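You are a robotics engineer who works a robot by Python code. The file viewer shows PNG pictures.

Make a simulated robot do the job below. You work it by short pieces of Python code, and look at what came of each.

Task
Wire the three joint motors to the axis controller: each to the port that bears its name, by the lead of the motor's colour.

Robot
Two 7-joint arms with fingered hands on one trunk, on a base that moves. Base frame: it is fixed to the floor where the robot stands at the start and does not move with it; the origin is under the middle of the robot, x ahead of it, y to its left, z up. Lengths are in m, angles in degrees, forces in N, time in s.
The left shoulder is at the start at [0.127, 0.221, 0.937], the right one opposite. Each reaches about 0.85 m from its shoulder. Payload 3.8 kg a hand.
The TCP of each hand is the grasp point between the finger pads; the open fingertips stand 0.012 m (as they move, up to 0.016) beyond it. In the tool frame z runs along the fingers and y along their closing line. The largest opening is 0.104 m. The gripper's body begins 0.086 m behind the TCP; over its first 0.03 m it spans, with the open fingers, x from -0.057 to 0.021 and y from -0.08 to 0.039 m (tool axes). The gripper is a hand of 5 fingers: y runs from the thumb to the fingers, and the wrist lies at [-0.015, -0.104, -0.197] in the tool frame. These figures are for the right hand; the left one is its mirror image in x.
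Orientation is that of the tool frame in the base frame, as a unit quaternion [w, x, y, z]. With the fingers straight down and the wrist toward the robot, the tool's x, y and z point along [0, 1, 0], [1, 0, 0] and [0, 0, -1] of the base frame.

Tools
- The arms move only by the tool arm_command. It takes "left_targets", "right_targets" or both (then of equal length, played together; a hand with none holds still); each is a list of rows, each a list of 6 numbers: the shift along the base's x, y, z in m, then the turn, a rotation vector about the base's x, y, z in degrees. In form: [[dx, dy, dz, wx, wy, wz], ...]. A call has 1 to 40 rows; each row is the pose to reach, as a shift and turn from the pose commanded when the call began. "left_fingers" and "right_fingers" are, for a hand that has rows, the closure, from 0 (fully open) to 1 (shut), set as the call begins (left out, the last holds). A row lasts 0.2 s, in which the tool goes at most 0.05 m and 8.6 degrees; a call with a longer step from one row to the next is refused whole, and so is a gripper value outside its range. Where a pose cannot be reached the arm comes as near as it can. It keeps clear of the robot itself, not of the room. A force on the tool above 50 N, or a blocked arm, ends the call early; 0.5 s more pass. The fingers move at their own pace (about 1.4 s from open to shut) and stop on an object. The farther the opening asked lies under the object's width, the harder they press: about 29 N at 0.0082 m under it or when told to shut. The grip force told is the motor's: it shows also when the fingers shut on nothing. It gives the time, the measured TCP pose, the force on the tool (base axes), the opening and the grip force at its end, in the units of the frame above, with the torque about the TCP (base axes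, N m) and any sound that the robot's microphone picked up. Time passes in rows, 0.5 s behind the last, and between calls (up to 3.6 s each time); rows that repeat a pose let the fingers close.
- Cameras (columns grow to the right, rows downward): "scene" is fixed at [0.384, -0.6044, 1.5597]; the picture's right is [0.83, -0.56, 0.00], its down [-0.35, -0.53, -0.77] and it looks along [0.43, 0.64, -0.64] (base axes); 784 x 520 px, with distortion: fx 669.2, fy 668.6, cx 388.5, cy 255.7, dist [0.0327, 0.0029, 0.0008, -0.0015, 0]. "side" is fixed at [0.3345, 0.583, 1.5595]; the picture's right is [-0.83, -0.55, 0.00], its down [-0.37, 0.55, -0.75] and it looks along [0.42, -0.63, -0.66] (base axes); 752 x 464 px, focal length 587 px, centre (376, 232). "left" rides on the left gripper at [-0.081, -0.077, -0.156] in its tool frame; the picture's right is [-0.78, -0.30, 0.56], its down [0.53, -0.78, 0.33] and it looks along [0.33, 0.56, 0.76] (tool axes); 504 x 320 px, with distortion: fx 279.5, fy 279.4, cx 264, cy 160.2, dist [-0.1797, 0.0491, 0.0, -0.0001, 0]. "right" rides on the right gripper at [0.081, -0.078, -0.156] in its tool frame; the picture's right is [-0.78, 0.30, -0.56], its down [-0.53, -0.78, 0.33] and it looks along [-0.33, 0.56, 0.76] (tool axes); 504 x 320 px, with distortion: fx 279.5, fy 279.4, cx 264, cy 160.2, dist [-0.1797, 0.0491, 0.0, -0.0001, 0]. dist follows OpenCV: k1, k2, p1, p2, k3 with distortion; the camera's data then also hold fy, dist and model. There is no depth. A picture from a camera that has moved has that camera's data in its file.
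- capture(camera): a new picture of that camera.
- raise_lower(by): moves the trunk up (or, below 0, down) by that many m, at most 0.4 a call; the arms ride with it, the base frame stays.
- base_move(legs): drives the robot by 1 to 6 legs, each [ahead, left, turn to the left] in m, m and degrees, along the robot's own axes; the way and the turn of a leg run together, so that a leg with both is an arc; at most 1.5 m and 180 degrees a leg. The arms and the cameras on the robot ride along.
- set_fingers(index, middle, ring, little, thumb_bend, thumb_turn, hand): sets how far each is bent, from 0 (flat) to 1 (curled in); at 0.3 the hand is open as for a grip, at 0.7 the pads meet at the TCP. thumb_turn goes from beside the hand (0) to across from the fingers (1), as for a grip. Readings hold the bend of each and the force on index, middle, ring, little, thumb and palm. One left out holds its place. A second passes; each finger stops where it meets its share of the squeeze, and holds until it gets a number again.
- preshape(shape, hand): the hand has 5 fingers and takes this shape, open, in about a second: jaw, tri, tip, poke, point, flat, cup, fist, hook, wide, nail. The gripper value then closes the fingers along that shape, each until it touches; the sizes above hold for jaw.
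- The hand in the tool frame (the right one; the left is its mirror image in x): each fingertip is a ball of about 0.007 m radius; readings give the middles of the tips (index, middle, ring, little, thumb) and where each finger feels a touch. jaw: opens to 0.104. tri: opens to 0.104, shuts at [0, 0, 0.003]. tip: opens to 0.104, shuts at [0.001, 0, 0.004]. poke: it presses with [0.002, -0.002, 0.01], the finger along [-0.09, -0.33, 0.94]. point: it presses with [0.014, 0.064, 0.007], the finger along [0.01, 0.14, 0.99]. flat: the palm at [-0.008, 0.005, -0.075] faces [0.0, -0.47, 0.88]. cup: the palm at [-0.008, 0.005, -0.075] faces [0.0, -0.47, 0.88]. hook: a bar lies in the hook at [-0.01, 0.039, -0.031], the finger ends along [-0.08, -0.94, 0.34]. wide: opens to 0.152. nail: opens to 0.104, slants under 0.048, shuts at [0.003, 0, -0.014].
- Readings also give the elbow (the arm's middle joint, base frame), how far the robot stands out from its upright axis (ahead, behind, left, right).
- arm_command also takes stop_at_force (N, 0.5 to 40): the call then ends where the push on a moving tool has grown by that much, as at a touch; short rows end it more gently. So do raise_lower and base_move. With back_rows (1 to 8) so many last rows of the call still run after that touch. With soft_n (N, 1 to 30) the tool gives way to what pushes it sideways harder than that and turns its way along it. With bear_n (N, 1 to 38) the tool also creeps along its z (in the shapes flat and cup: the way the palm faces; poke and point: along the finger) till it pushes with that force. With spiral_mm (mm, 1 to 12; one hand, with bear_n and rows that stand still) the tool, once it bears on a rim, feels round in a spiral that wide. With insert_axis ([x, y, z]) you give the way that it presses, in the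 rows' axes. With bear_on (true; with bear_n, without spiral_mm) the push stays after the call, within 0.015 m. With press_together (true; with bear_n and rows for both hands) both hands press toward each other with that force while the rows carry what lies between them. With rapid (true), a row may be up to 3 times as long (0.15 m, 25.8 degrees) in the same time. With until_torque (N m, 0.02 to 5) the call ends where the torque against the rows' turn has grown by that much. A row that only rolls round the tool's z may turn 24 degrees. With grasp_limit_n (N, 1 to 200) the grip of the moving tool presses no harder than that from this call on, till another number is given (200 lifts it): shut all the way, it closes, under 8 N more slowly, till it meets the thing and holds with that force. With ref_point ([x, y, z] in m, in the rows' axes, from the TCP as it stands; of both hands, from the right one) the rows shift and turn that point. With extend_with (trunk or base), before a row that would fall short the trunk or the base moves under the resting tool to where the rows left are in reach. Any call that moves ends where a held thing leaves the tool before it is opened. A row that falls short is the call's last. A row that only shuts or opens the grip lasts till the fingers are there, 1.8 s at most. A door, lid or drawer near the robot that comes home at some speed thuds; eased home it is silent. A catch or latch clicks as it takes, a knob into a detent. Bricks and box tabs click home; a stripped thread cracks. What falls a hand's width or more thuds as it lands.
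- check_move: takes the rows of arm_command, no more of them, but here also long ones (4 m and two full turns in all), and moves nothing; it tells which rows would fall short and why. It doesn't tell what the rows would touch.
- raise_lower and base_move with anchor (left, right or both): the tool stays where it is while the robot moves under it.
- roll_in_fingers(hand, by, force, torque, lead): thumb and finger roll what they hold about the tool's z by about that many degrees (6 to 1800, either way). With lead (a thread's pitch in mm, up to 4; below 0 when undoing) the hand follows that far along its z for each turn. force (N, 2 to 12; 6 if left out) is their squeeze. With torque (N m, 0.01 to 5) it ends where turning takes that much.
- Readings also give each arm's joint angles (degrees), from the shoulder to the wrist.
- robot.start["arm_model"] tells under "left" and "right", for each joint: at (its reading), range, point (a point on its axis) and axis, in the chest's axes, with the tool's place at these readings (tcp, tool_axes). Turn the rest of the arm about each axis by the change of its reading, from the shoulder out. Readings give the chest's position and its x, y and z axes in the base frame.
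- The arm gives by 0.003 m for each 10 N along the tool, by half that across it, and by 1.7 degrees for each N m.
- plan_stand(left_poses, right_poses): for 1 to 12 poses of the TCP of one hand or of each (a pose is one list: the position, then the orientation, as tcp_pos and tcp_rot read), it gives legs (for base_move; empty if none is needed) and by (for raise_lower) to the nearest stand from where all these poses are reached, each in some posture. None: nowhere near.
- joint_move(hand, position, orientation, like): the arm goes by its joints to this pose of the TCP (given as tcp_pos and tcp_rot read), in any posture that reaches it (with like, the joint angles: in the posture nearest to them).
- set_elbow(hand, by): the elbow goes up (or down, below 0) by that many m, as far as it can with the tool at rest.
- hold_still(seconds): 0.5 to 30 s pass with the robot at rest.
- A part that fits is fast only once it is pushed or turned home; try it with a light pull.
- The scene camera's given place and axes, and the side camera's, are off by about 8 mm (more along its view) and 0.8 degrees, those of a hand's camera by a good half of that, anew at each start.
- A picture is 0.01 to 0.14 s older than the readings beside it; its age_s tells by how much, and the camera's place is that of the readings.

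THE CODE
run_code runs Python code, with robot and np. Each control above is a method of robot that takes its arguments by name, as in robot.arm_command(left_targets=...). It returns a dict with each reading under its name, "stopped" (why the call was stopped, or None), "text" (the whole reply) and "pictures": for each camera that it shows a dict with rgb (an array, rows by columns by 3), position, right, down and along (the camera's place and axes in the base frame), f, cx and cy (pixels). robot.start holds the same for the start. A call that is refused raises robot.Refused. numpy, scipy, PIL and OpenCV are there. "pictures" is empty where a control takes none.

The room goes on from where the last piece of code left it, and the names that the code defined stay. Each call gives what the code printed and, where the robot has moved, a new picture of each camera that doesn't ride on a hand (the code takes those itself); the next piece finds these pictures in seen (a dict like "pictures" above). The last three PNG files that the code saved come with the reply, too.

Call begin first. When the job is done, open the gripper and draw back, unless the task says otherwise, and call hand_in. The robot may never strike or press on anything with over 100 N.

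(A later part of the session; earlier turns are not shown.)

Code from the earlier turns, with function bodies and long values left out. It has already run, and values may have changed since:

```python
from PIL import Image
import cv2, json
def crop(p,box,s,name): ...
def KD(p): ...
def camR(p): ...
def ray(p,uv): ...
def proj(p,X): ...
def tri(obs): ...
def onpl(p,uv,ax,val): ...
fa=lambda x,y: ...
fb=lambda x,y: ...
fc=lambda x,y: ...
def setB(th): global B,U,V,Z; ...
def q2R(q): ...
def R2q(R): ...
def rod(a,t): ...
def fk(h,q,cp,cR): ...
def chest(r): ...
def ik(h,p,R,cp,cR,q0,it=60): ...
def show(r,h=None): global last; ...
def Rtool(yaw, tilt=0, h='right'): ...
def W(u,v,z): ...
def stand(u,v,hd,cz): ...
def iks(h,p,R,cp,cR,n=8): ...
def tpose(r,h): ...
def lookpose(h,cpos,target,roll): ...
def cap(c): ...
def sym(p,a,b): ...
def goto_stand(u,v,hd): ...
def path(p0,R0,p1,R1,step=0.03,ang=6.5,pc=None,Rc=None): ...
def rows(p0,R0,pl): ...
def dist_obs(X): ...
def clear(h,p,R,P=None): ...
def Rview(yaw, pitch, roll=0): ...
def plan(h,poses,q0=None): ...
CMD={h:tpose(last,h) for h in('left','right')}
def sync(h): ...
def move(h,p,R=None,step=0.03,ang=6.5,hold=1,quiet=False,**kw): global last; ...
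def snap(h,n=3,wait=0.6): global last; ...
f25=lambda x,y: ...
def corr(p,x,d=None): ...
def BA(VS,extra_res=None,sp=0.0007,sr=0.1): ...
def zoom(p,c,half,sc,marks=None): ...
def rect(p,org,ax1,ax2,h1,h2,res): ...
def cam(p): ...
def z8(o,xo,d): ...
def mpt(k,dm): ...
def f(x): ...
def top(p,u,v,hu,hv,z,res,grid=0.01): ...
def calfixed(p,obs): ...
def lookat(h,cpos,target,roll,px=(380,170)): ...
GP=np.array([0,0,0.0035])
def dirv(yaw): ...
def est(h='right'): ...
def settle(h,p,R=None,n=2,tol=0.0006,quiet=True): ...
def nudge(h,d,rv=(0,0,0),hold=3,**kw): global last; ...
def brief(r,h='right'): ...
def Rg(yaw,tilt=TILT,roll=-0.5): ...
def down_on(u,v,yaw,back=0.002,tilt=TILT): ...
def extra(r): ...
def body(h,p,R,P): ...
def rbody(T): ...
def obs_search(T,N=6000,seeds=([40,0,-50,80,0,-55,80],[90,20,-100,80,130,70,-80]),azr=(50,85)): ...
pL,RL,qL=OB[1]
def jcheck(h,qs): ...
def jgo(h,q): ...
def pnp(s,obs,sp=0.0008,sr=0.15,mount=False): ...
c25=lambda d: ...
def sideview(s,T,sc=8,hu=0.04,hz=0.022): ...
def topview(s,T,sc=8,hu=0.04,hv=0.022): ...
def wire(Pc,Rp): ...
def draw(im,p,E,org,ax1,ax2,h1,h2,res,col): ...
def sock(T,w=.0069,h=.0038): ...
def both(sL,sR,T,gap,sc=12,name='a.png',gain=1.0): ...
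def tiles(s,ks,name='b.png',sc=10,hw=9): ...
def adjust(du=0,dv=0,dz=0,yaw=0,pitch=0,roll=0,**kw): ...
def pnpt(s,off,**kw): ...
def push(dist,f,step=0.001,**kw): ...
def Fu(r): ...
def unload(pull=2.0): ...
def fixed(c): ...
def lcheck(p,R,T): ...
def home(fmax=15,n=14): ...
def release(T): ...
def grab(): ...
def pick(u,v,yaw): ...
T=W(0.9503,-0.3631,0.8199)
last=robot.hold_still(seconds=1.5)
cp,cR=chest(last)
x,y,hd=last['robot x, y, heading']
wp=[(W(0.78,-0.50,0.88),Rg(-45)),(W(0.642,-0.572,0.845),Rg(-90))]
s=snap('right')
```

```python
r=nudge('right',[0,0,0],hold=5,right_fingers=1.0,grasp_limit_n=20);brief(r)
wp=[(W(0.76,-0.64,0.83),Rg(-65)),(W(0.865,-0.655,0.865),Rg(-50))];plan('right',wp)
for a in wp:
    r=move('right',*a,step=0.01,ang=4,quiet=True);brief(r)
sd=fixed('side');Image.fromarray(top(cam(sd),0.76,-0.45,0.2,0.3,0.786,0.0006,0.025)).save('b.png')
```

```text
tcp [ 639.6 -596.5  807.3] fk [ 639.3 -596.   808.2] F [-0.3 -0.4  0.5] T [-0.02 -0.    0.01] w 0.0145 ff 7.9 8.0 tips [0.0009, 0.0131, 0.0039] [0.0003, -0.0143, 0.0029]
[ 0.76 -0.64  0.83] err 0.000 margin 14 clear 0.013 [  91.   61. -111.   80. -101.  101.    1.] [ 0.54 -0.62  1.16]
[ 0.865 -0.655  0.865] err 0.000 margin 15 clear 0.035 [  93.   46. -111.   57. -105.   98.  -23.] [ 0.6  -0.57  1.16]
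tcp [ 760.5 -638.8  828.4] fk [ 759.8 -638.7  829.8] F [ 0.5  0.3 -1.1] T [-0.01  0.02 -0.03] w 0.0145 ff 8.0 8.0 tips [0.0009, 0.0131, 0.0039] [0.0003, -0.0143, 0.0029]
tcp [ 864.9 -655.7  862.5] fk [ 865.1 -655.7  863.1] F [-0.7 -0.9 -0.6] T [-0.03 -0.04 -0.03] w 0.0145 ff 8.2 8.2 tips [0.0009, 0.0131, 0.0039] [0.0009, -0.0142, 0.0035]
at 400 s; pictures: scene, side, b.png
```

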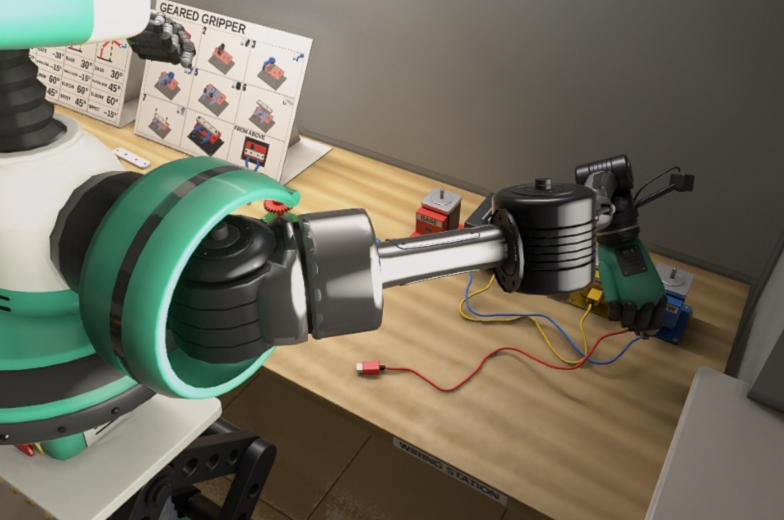

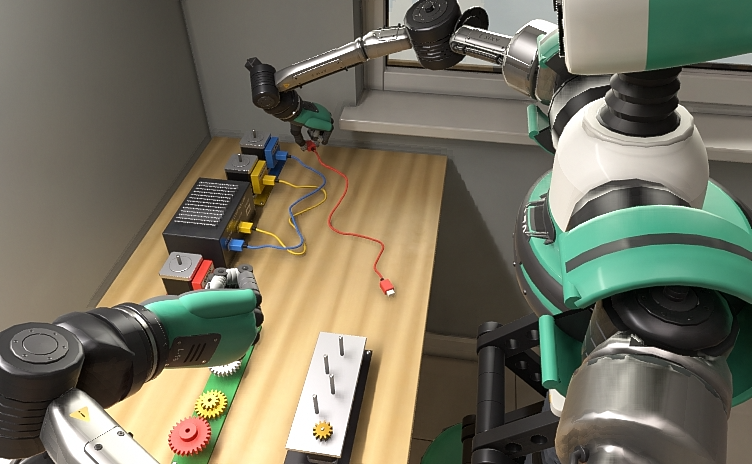

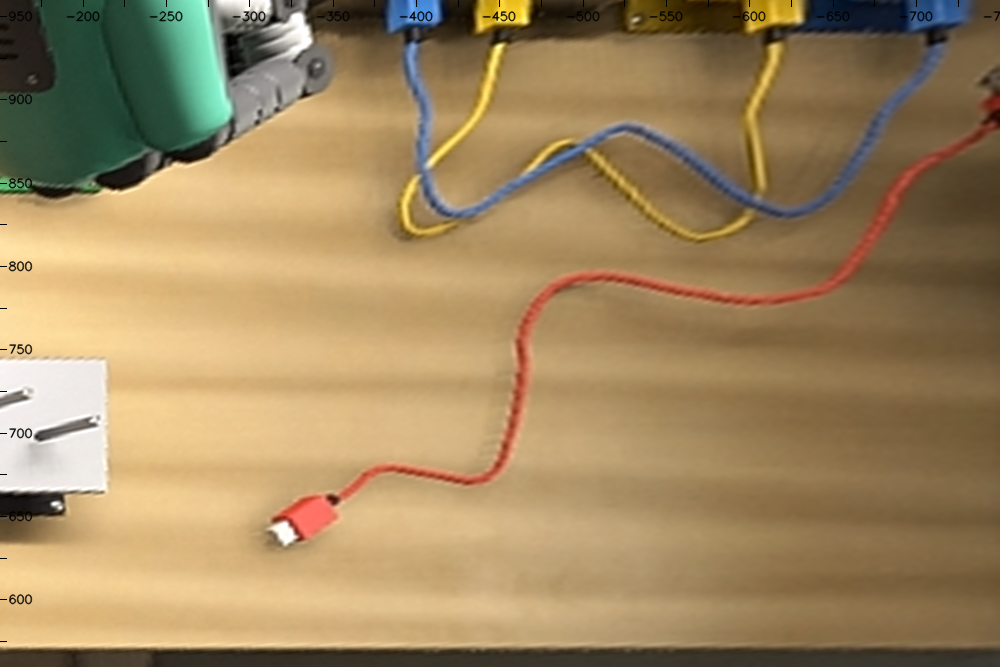

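```python
def redtail():
    sd=fixed('side');im=top(cam(sd),0.65,-0.3,0.1,0.15,0.786,0.001,0).astype(int)
    m=((im[...,0]-im[...,1])>75)&((im[...,0]-im[...,2])>75)&(im[...,1]<im[...,2]+35);m=cv2.erode(m.astype(np.uint8),np.ones((9,9),np.uint8))
    y,x=np.nonzero(m);return (0.75-y.mean()/1000,-0.15-x.mean()/1000) if len(x) else None
print(redtail())
wp=[(W(0.85,-0.60,0.875),Rg(-50)),(W(0.84,-0.54,0.875),Rg(-50)),(W(0.85,-0.49,0.875),Rg(-40))];plan('right',wp)
for a in wp:
    r=move('right',*a,step=0.01,ang=4,quiet=True);t=redtail();print(t)
    if t is None or t[0]<0.615:break
brief(r)
sd=fixed('side');Image.fromarray(top(cam(sd),0.76,-0.45,0.2,0.3,0.786,0.0006,0.025)).save('b.png')
```

```text
(np.float64(0.6514502923976608), np.float64(-0.33623976608187134))
[ 0.85  -0.6    0.875] err 0.000 margin 14 clear 0.053 [  97.   47. -113.   69. -102.  101.  -13.] [ 0.59 -0.57  1.18]
[ 0.84  -0.54   0.875] err 0.000 margin 12 clear 0.067 [  99.   43. -116.   76.  -97.  103.   -4.] [ 0.61 -0.56  1.19]
[ 0.85  -0.49   0.875] err 0.000 margin 13 clear 0.067 [ 100.   39. -118.   80.  -98.  101.   -5.] [ 0.62 -0.54  1.19]
(np.float64(0.6513859649122807), np.float64(-0.33616374269005844))
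(np.float64(0.6509520958083832), np.float64(-0.3360059880239521))
(np.float64(0.6390652173913043), np.float64(-0.32899456521739134))
tcp [ 849.7 -489.7  873.1] fk [ 849.5 -489.6  873.1] F [-0.5 -0.1  0.2] T [-0.04 -0.02  0.  ] w 0.0145 ff 8.2 8.2 tips [0.0009, 0.0131, 0.0039] [0.0009, -0.0142, 0.0035]
at 406 s; pictures: scene, side, b.png
```

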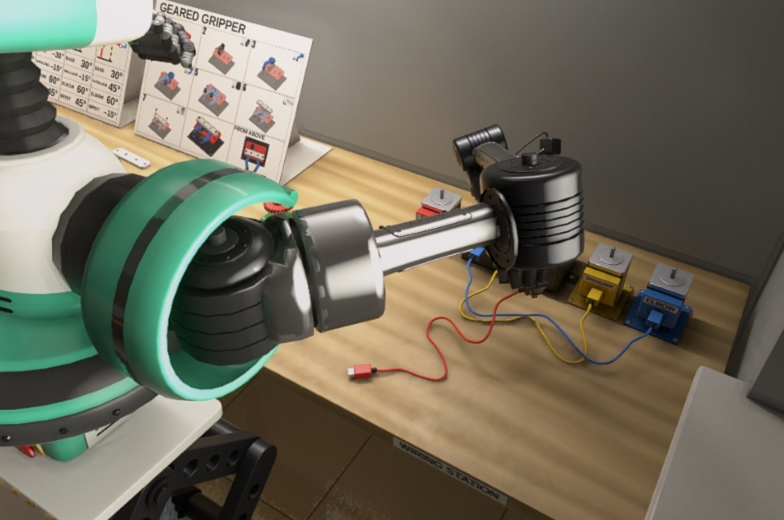

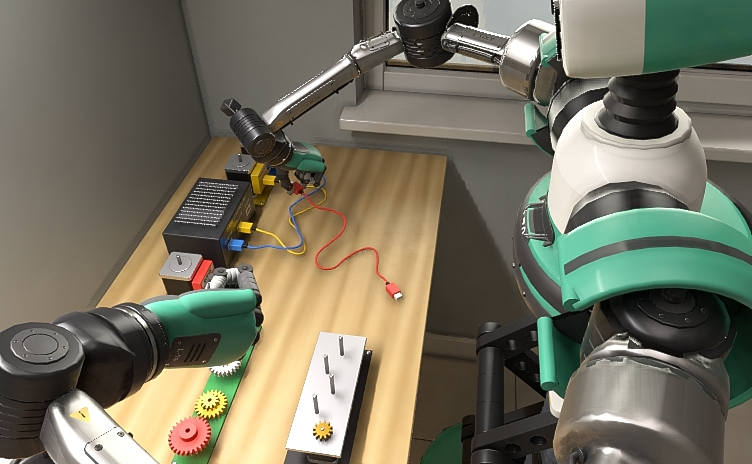

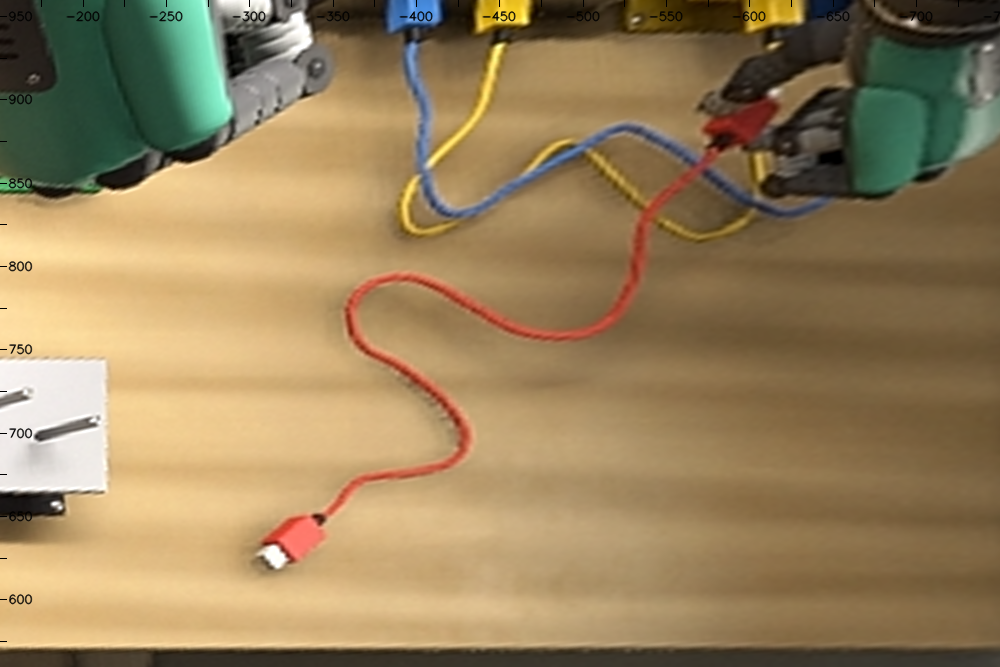

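```python
T=W(0.9503,-0.467,0.8198);R=Rg(0);G=T+W(-0.043,0,0.003);p=G-R@GP
wp=[(W(0.90,-0.472,0.865),Rg(-8)),(p,R)];plan('right',wp)
for a in wp:
    r=move('right',*a,step=0.008,ang=4,quiet=True);brief(r);print(redtail())
pO=pL+W(-0.04,0.11,0.022);lcheck(pO,RL,T)
plan('left',[(pO+W(0,0.03,0.04),RL),(pO,RL)])
r=move('left',pO+W(0,0.03,0.04),RL,step=0.025,quiet=True);r=move('left',pO,RL,step=0.008,stop_at_force=5,quiet=True);brief(r,'left')
sL=snap('left');sR=snap('right');brief(last)
both(sL,sR,T,0.018);tiles(sR,['cR','yFL','shY','cL'])
```

```text
[ 0.9   -0.472  0.865] err 0.000 margin 16 clear 0.031 [  98.   40. -115.   84. -116.   91.  -29.] [ 0.62 -0.55  1.18]
[ 0.907 -0.467  0.826] err 0.000 margin 30 clear 0.022 [  93.   40. -114.   83. -122.   85.  -33.] [ 0.62 -0.55  1.16]
tcp [ 898.9 -471.9  863. ] fk [ 900.1 -472.   862.8] F [ 1.  -0.3 -1.4] T [ 0.05  0.04 -0.02] w 0.0145 ff 8.5 8.4 tips [0.0009, 0.0131, 0.0039] [0.0006, -0.0152, 0.0039]
(np.float64(0.6371604278074866), np.float64(-0.3280855614973262))
tcp [ 905.8 -467.8  823.5] fk [ 906.6 -467.   824.5] F [-0.  -0.1  0.1] T [ 0.   -0.02 -0.01] w 0.0145 ff 8.4 8.3 tips [0.0009, 0.0131, 0.0039] [0.0006, -0.0152, 0.0039]
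(np.float64(0.6371290322580645), np.float64(-0.3279032258064516))
cam [ 0.845 -0.144  0.927] e 0.000 m 44 cl 0.068 dh 0.033 [  86.   21. -103.   84.  -30.   42.  -14.]
[ 0.785 -0.296  0.967] err 0.000 margin 31 clear 0.074 [ 78.  28. -86.  91. -48.  50.  -0.] [0.63 0.18 1.1 ]
[ 0.785 -0.326  0.927] err 0.000 margin 45 clear 0.068 [ 74.  22. -86.  84. -51.  48.  -3.] [0.64 0.15 1.08]
tcp [ 781.7 -326.8  925.8] fk [ 782.6 -327.   927.2] F [-1.3 -0.2 -0.2] T [-0.02 -0.    0.02] w 0.0958 ff 0.0 0.0 tips [-0.0067, -0.0046, -0.0581] [-0.02, 0.0187, -0.0202]
tcp [ 905.9 -467.8  823.7] fk [ 904.9 -467.4  825. ] F [ 0.1 -0.6 -0.1] T [-0.04  0.01 -0.01] w 0.0145 ff 8.5 8.4 tips [0.0009, 0.0131, 0.0039] [0.0006, -0.0152, 0.0039]
at 417 s; pictures: scene, side, a.png, b.png
```

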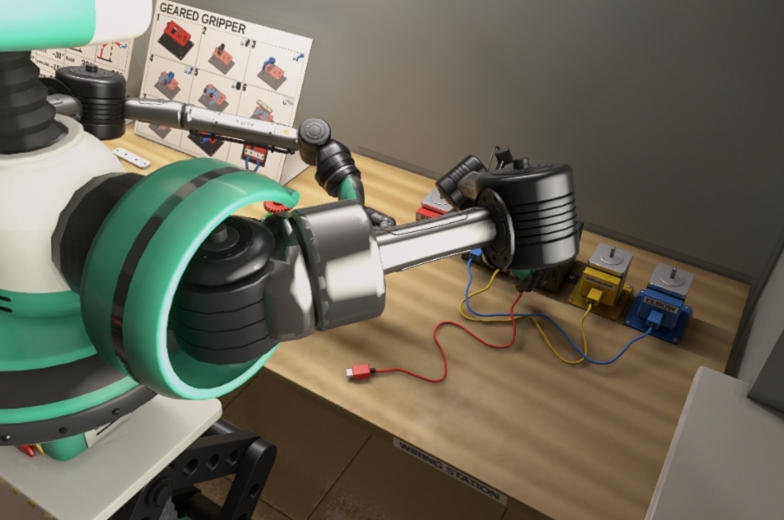

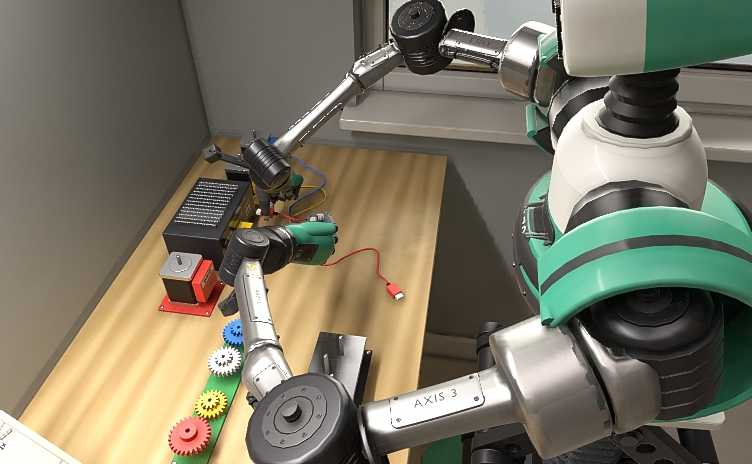

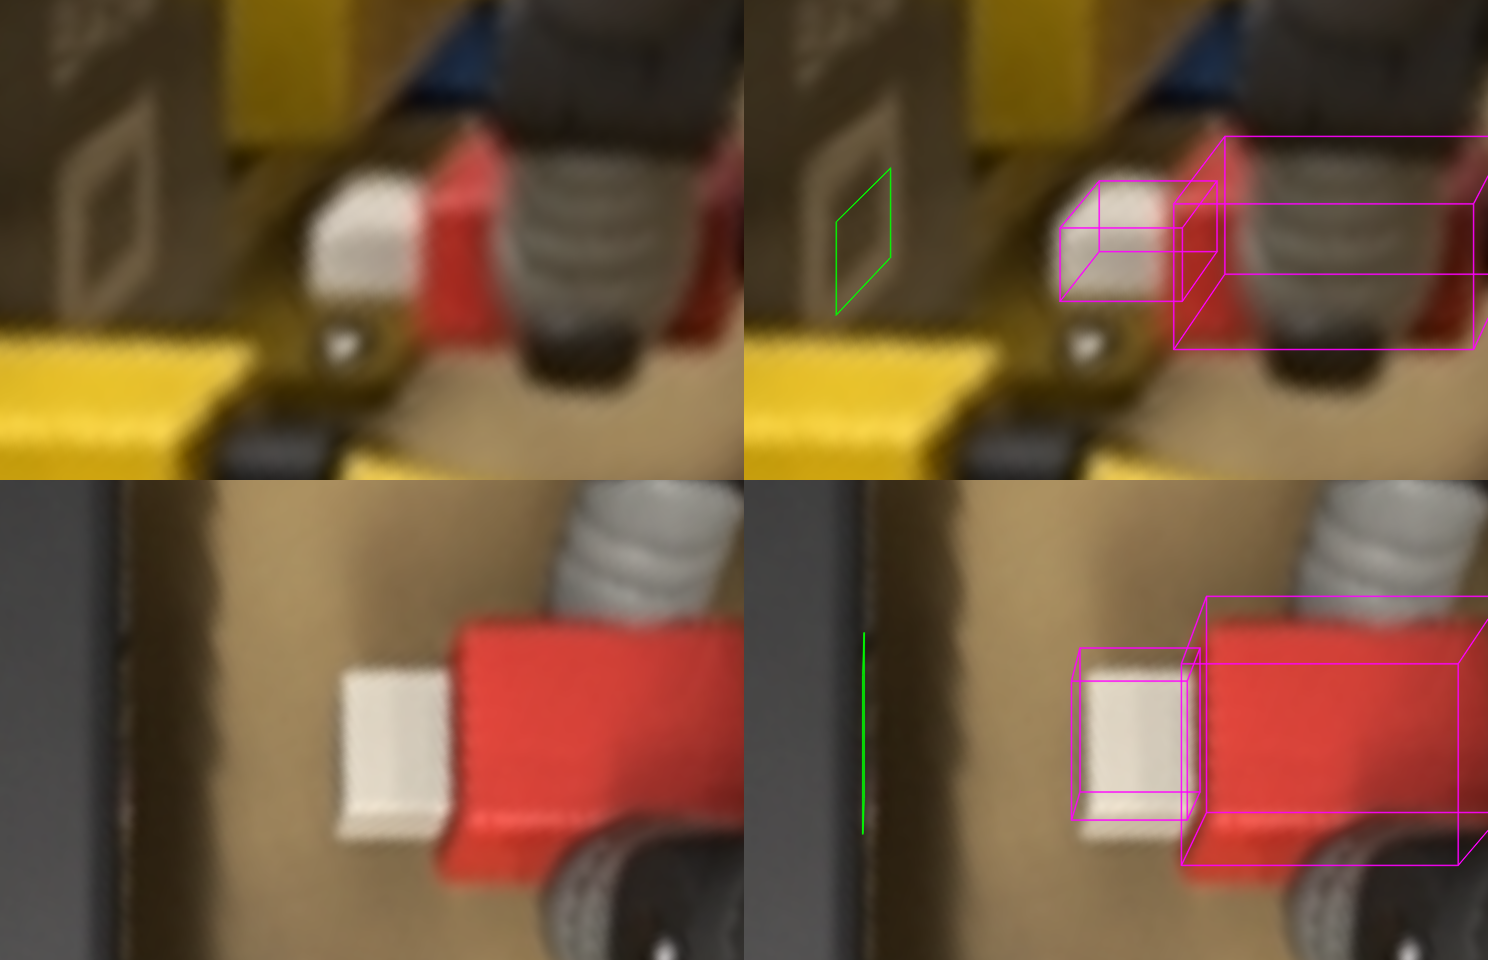

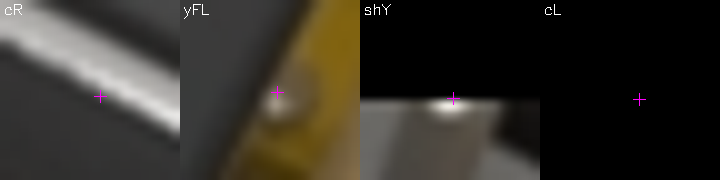

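```python
r=adjust(du=14,dv=-1.5,dz=0.4,yaw=-0.5,stop_at_force=3)
sL=snap('left');sR=snap('right');both(sL,sR,T,0.004,sc=10,name='b.png')
r=push(0.010,3.5)
sL=snap('left');sR=snap('right');brief(last);both(sL,sR,T,-0.003,sc=10)
```

```text
tcp [ 919.2 -469.9  824.6] fk [ 918.9 -469.5  825.7] F [-0.2 -0.  -0.7] T [-0.01 -0.02 -0.02] w 0.0146 ff 8.5 8.4 tips [0.0009, 0.0131, 0.0039] [0.0007, -0.0155, 0.0027]
   TEXT ['stopped in row 11 (right hand): force stop']
tcp [ 927.9 -468.3  824.9] fk [ 927.  -468.9  826. ] F [-2.1 -1.   0.8] T [-0.    0.02  0.  ] w 0.012 ff 16.8 16.1 tips [-0.0005, 0.0132, 0.0041] [-0.001, -0.014, 0.0027]
   TEXT ['stopped in row 11 (right hand): force stop']
tcp [ 926.5 -468.   824.8] fk [ 926.5 -468.5  826. ] F [-1.1  0.7  0.4] T [ 0.02  0.05 -0.03] w 0.0132 ff 8.0 8.0 tips [0.0007, 0.0135, 0.004] [0.0005, -0.0136, 0.0027]
at 423 s; pictures: scene, side, b.png, a.png
```

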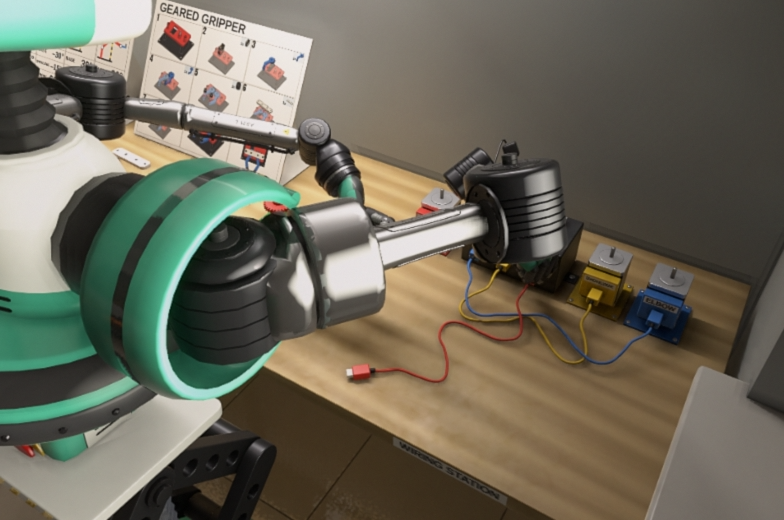

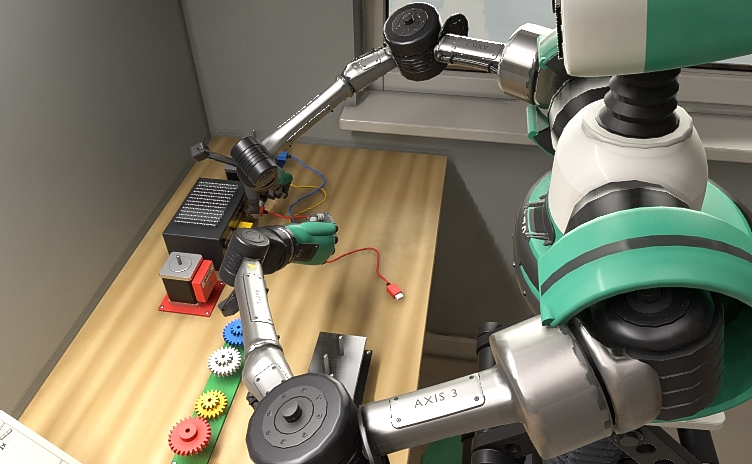

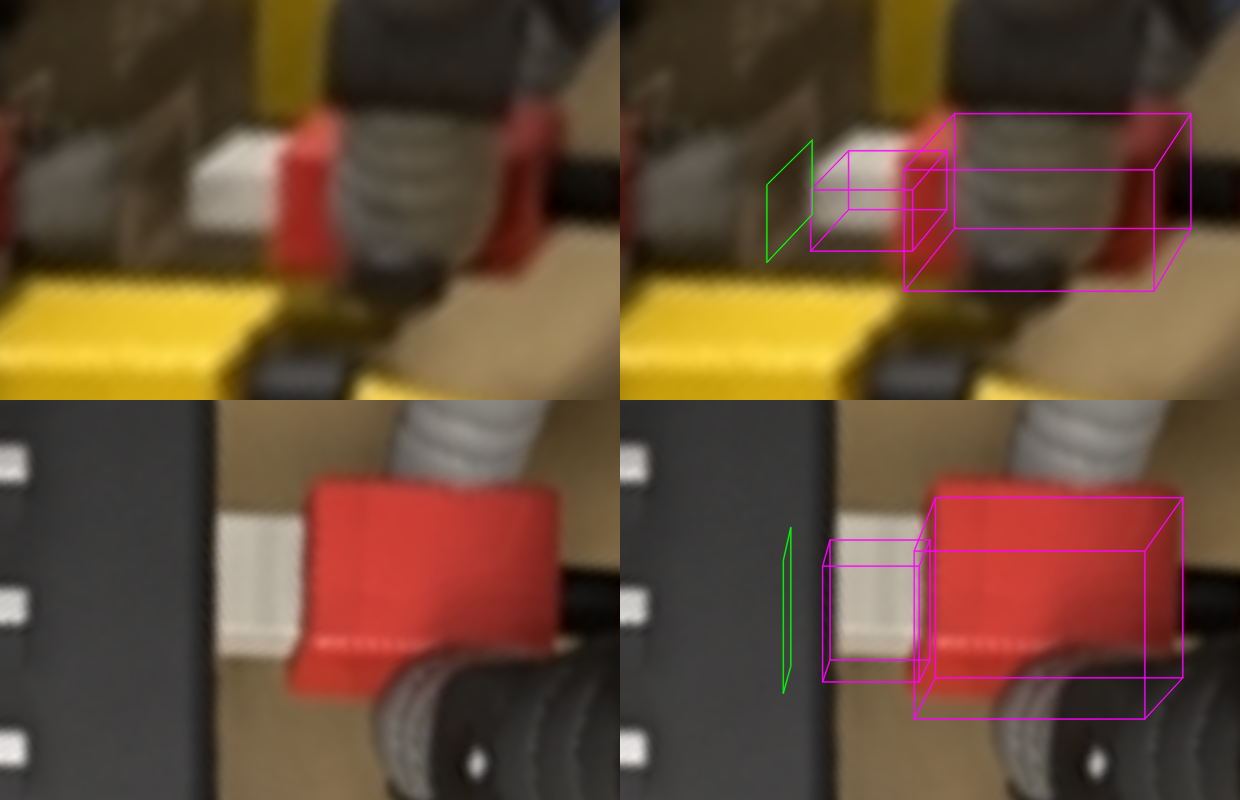

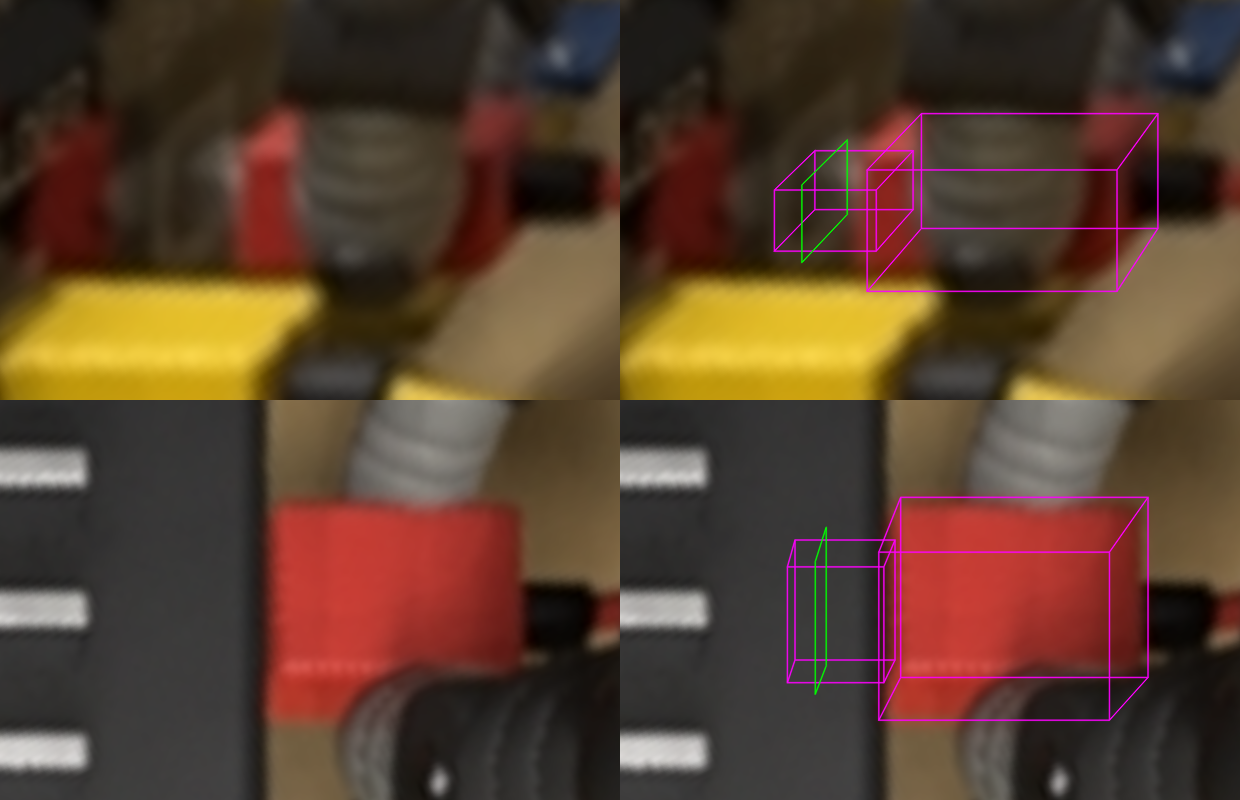

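```python
r=nudge('right',0.002*U+0.0005*V);brief(r)
ok=home();print(ok)
if ok: release(T)
else:
    sL=snap('left');sR=snap('right');brief(last);both(sL,sR,T,-0.010,sc=8,gain=1.3)
print(redtail())
```

```text
tcp [ 927.1 -467.4  824.4] fk [ 926.8 -467.4  825.9] F [-4.1 -0.  -0.2] T [-0.03  0.03  0.  ] w 0.0126 ff 18.7 18.1 tips [0.0002, 0.013, 0.0041] [-0.0005, -0.0133, 0.0026]
tcp [ 927.7 -466.6  823.7] fk [ 927.3 -466.7  826.1] F [-3.9 -0.5  0.1] T [-0.   -0.01  0.01] w 0.0109 ff 27.7 27.3 tips [0.0003, 0.013, 0.0041] [-0.0005, -0.0133, 0.0026]
[ 928.8 -467.6  825.3] [-5.2 -0.2  0.7] 27.4
[ 929.2 -467.9  825.3] [-8.   0.2  1. ] 27.4
[ 930.6 -468.8  824.6] [-7.9 -0.6  1.3] 27.5
[ 930.8 -468.1  824.7] [-10.    0.6   0.7] 27.4
[ 932.3 -468.9  825.2] [-12.1  -0.5   1.1] 27.1
[ 931.6 -468.7  825.3] [-13.1   1.7   1.2] 26.3
[ 936.1 -468.4  825.3] [-11.    0.6   1.6] 26.3
   TEXT ['heard: snap']
tcp [ 936.3 -468.1  825.4] fk [ 935.1 -467.6  825.5] F [-11.8   0.2   0.9] T [0.01 0.09 0.03] w 0.0108 ff 26.3 27.5 tips [0.0003, 0.013, 0.0041] [0.0001, -0.0124, 0.0017]
True
-10.3 936.0 | -7.1 934.5 | -2.3 934.2 | -3.3 934.3 | 0.9 933.9 | 1.9 933.7 | 
tcp [ 933.9 -468.   824.6] fk [ 933.7 -467.5  825.5] F [1.3 0.4 0.8] T [-0.   -0.01  0.05] w 0.0107 ff 25.9 26.4 tips [0.0007, 0.0126, 0.004] [0.0016, -0.013, 0.0018]
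tcp [ 933.8 -468.1  824.2] fk [ 933.7 -467.4  825.3] F [-0.6 -0.1 -0.1] T [0.02 0.04 0.03] w 0.0278 ff 0.0 0.0 tips [-0.0004, 0.0199, 0.0033] [0.0007, -0.0214, 0.0029]
tcp [ 925.  -467.3  854.2] fk [ 925.2 -467.   855.3] F [ 0.9 -0.1  0.9] T [-0.01 -0.    0.01] w 0.0278 ff 0.1 0.0 tips [-0.0004, 0.0199, 0.0033] [0.0007, -0.0214, 0.0029]
(np.float64(0.6370628272251309), np.float64(-0.3278010471204188))
at 442 s; pictures: scene, side, a.png
```

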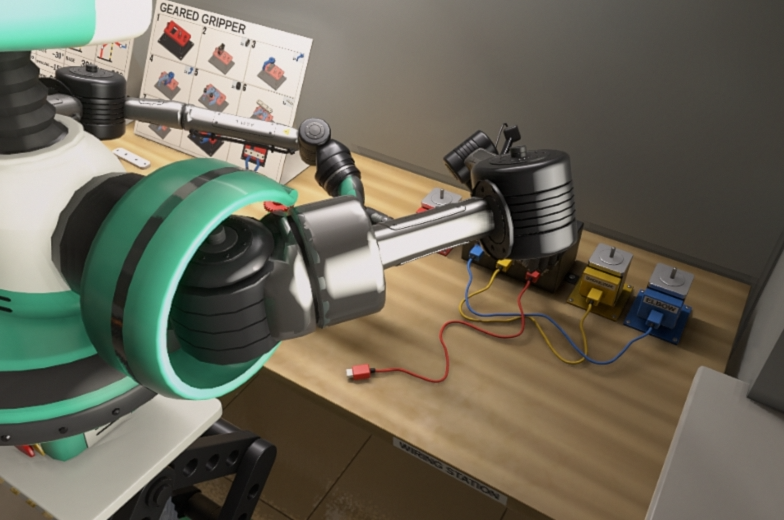

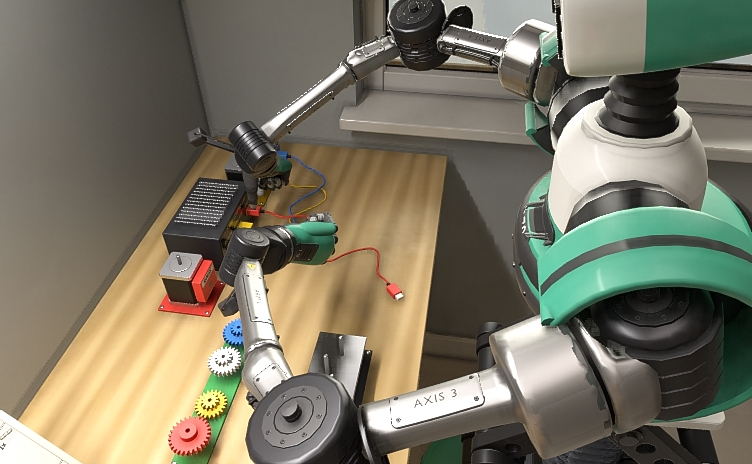

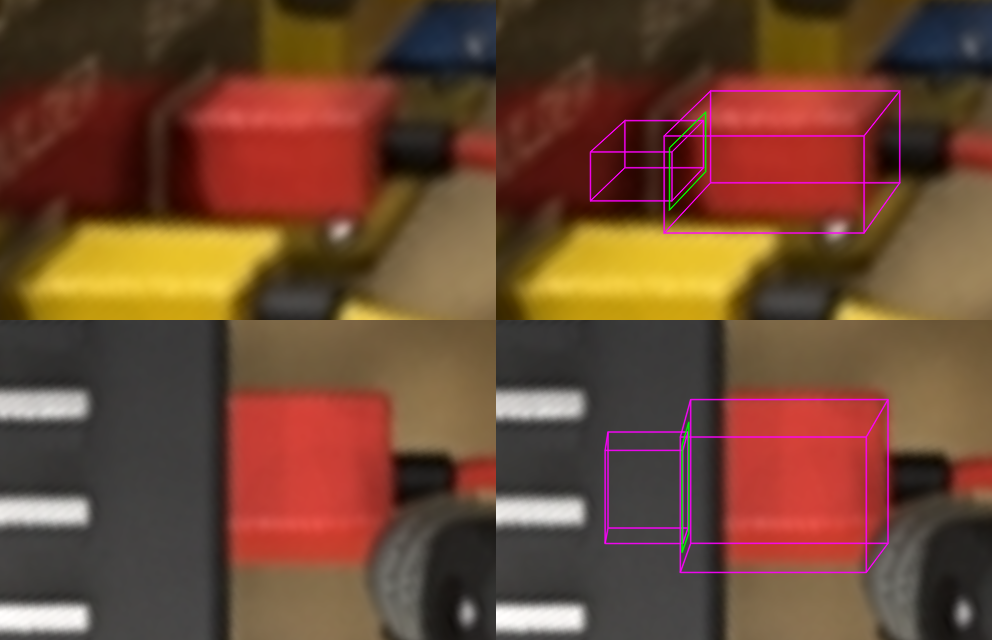

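```python
r=move('left',CMD['left'][0]+W(0,0.04,0.07),RL,step=0.02,quiet=True);r=move('left',W(0.76,0.05,1.16),RL,quiet=True)
r=move('right',CMD['right'][0]+W(-0.03,0.0,0.03),quiet=True)
wp=[(W(0.79,-0.38,0.88),Rg(55)),(W(0.70,-0.36,0.86),Rg(110)),(W(0.652,-0.343,0.84),Rg(128))]
plan('right',wp+[(W(0.639,-0.326,0.792),Rg(128))])
pl=[];a=CMD['right']
for b in wp+[(W(0.639,-0.326,0.792),Rg(128))]:
    pl+=path(*a,*b,0.04,8);a=b
print(robot.check_move(right_targets=rows(*CMD['right'],pl))['text'])
```

```text
[ 0.79 -0.38  0.88] err 0.000 margin 15 clear 0.052 [  93.   67. -109.  129. -145.   74.  -65.] [ 0.51 -0.64  1.17]
[ 0.7  -0.36  0.86] err 0.000 margin 8 clear 0.034 [  73.   88.  -96.  136. -129.   35. -133.] [ 0.41 -0.67  1.17]
[ 0.652 -0.343  0.84 ] err 0.000 margin 8 clear 0.034 [  67.   89.  -95.  136. -115.   30. -162.] [ 0.4  -0.67  1.17]
[ 0.639 -0.326  0.792] err 0.000 margin 9 clear -0.008 [  59.   83.  -97.  133. -133.   26. -149.] [ 0.42 -0.67  1.14]
every row is in reach
right fingertips at the last pose, as now bent (base frame): [[0.724, -0.015, 0.788], [0.731, -0.045, 0.837], [0.744, -0.055, 0.84], [0.755, -0.062, 0.845], [0.704, -0.051, 0.789]]
at 447 s; pictures: scene, side
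```

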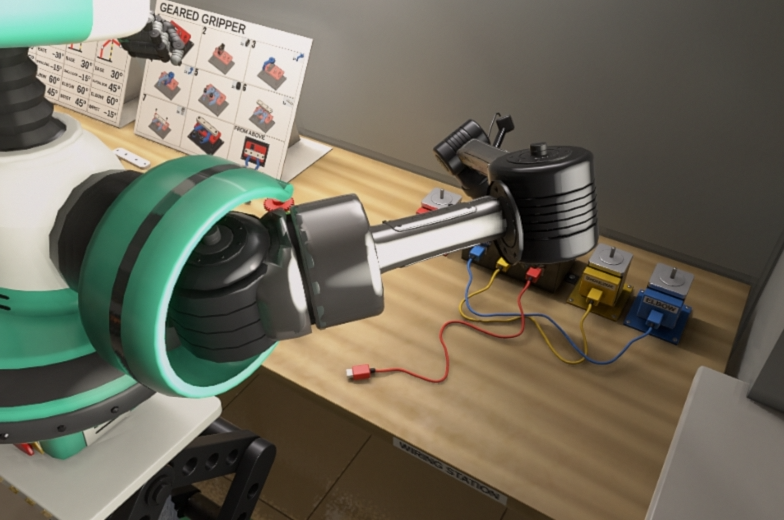

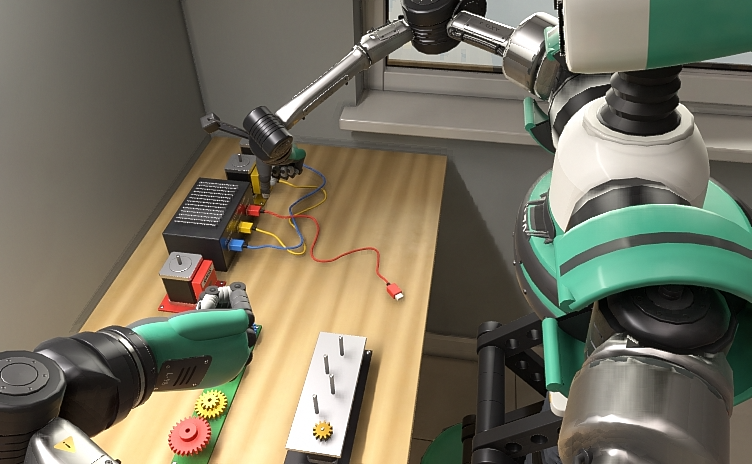

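```python
for a in wp:
    r=move('right',*a,step=0.02,ang=5,quiet=True,right_fingers=0.70)
    if r['stopped']:break
s=snap('right');show(last,'right')
Image.fromarray(top(cam(s),0.637,-0.325,0.04,0.05,0.7915,0.000125)).save('a.png')
```

```text
t 454.9 stopped None
right uvz [ 0.652 -0.344  0.84 ] F [-0.0413 -0.0911 -1.1   ] T [0.0041 0.0091 0.03  ] w 0.0327 g 0.1 ff [0.1, 0.0, 0.0, 0.0, 0.0, 0.0]
   q [99.9, 89.4, -127.9, 136.7, -115.1, 29.3, -161.8] elbow [ 0.3997 -0.671   1.1715]
at 455 s; pictures: scene, side, a.png
```

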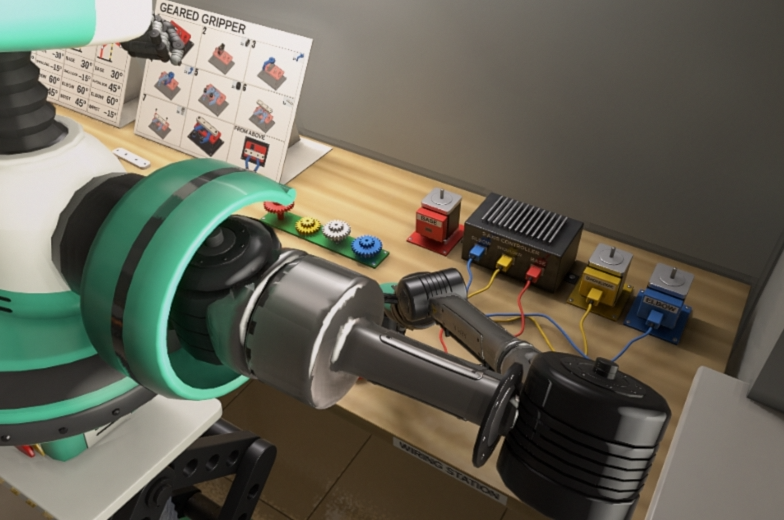

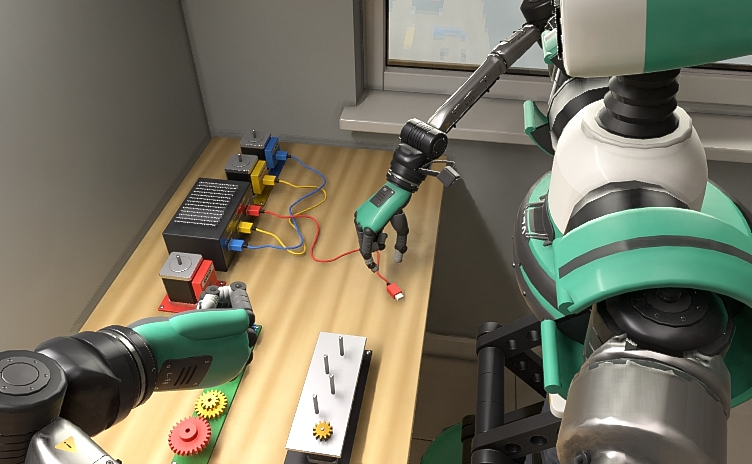

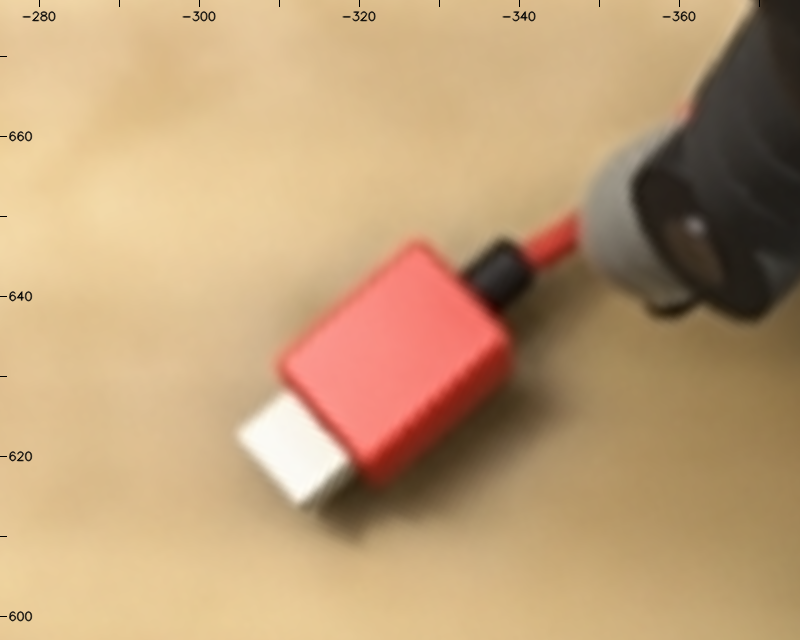

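```python
pick(0.6338,-0.3251,131.9);show(last,'right')
```

```text
settled err [ 1.3 -0.8 -0.7] fk [ 0.8  1.  -0. ]
   TEXT ['stopped in row 10 (right hand): force stop']
tcp [ 636.1 -326.5  793. ] fk [ 635.8 -325.5  792.3] F [ 0.6 -0.2  1.2] T [-0.01  0.02  0.01] w 0.0328 ff 0.1 1.0 tips [0.0, 0.0224, 0.0037] [0.0003, -0.0238, 0.0027]
   TEXT ['stopped in row 10 (right hand): force stop']
G off [0.4 0.6 0.6]
tcp [ 636.  -326.7  793. ] fk [ 635.1 -324.9  792.8] F [-0.  -0.3  1.4] T [-0.05  0.02  0.02] w 0.0327 ff 0.0 1.3 tips [0.0, 0.0224, 0.0037] [0.0003, -0.0238, 0.0027]
tcp [ 636.2 -326.4  792.1] fk [ 635.4 -325.4  793.3] F [ 0.3 -0.9 -0.5] T [0.01 0.   0.02] w 0.0145 ff 10.2 10.2 tips [0.0008, 0.0147, 0.0036] [0.0004, -0.0127, 0.0034]
tcp [ 636.2 -326.5  808.2] fk [ 635.1 -326.3  807.9] F [-0.8  0.5  0. ] T [-0.01 -0.   -0.01] w 0.0145 ff 10.3 10.2 tips [0.0008, 0.0147, 0.0036] [0.0004, -0.0127, 0.0034]
[[-0.0006, 0.0115, 0.0043], None, None, None, [0.0006, -0.0069, 0.0037]]
t 466.1 stopped None
right uvz [ 0.6363 -0.3265  0.8082] F [-0.8112  0.1483  0.1   ] T [-0.0497  0.0115  0.01  ] w 0.0145 g 12.3 ff [10.2, 0.1, 0.0, 0.0, 10.2, 0.1]
   q [94.2, 84.0, -129.1, 134.5, -122.1, 24.0, -158.5] elbow [ 0.426  -0.668   1.1651]
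at 466 s; pictures: scene, side, a.png
```

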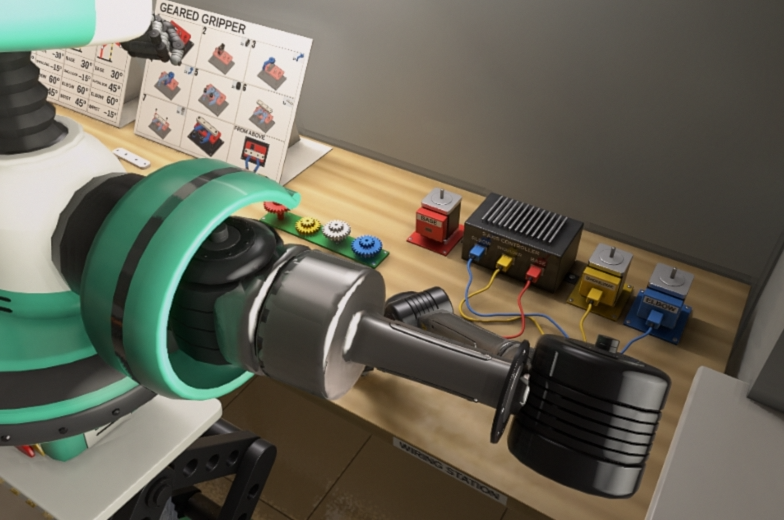

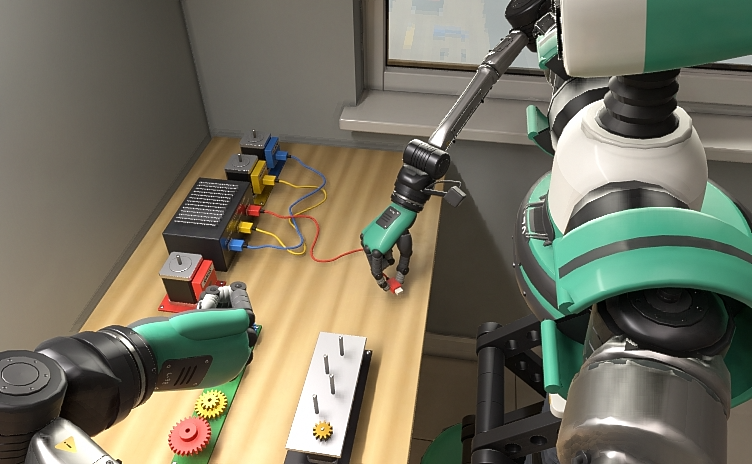

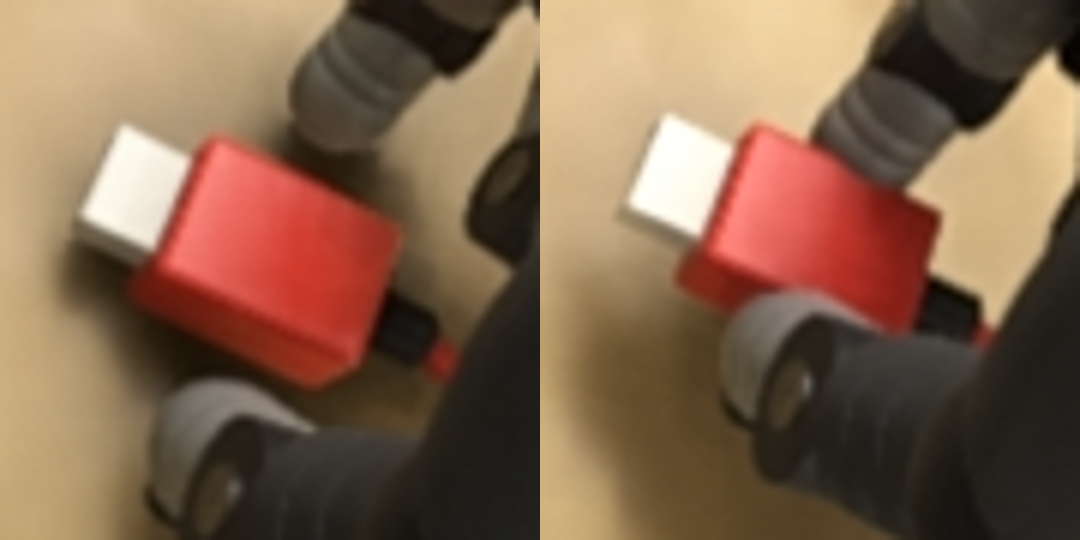

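```python
T=W(0.9503,-0.2599,0.8198);R=Rg(0);G=T+W(-0.043,0,0.003);p=G-R@GP
wp=[(W(0.70,-0.33,0.85),Rg(112)),(W(0.80,-0.30,0.865),Rg(55)),(W(0.89,-0.27,0.855),Rg(8)),(p,R)];plan('right',wp)
for a in wp:
    r=move('right',*a,step=0.012,ang=5,quiet=True);brief(r)
    if r['stopped']:break
for off in [(-0.02,0.315,0.04),(-0.01,0.32,0.05),(-0.02,0.33,0.05)]:lcheck(pL+W(*off),RL,T)
```

```text
[ 0.7  -0.33  0.85] err 0.000 margin 9 clear 0.029 [  81.   82. -105.  135. -134.   36. -128.] [ 0.44 -0.66  1.16]
[ 0.8   -0.3    0.865] err 0.000 margin 9 clear 0.047 [  81.   51.  -98.  123. -147.   84.  -60.] [ 0.57 -0.59  1.13]
[ 0.89  -0.27   0.855] err 0.000 margin 20 clear 0.034 [  95.   17. -112.   81. -116.   95.  -25.] [ 0.66 -0.44  1.17]
[ 0.907 -0.26   0.826] err 0.000 margin 21 clear 0.022 [  91.    9. -113.   66. -113.   94.  -23.] [ 0.66 -0.4   1.15]
tcp [ 699.7 -331.8  849.8] fk [ 698.7 -330.5  850.5] F [1.5 0.5 0.1] T [0.03 0.03 0.  ] w 0.0145 ff 10.2 10.1 tips [0.0008, 0.0147, 0.0036] [0.0004, -0.0127, 0.0034]
tcp [ 800.5 -300.1  863.3] fk [ 799.5 -298.8  863.9] F [ 0.2 -0.1 -0.5] T [ 0.   -0.01  0.01] w 0.0153 ff 11.0 11.3 tips [0.0009, 0.0145, 0.0027] [0.0004, -0.0127, 0.0034]
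tcp [ 889.1 -270.8  855.4] fk [ 888.  -269.6  854.8] F [ 0.   0.1 -1.2] T [-0.02  0.01 -0.01] w 0.0153 ff 11.1 11.0 tips [0.0009, 0.0145, 0.0027] [0.0004, -0.0127, 0.0034]
tcp [ 906.2 -260.6  825.1] fk [ 905.3 -259.   825.6] F [-0.  -0.8 -0.4] T [ 0.01 -0.   -0.01] w 0.0153 ff 11.2 11.1 tips [0.0009, 0.0145, 0.0027] [0.0004, -0.0127, 0.0034]
cam [0.865 0.061 0.945] e 0.000 m 48 cl 0.035 dh 0.011 [ 86.  50. -99.  91. -29.  61. -24.]
cam [0.875 0.066 0.955] e 0.000 m 48 cl 0.028 dh 0.004 [ 87.  49. -99.  89. -28.  63. -24.]
cam [0.865 0.076 0.955] e 0.000 m 48 cl 0.037 dh 0.012 [ 87.  52. -99.  92. -29.  63. -24.]
at 476 s; pictures: scene, side
```

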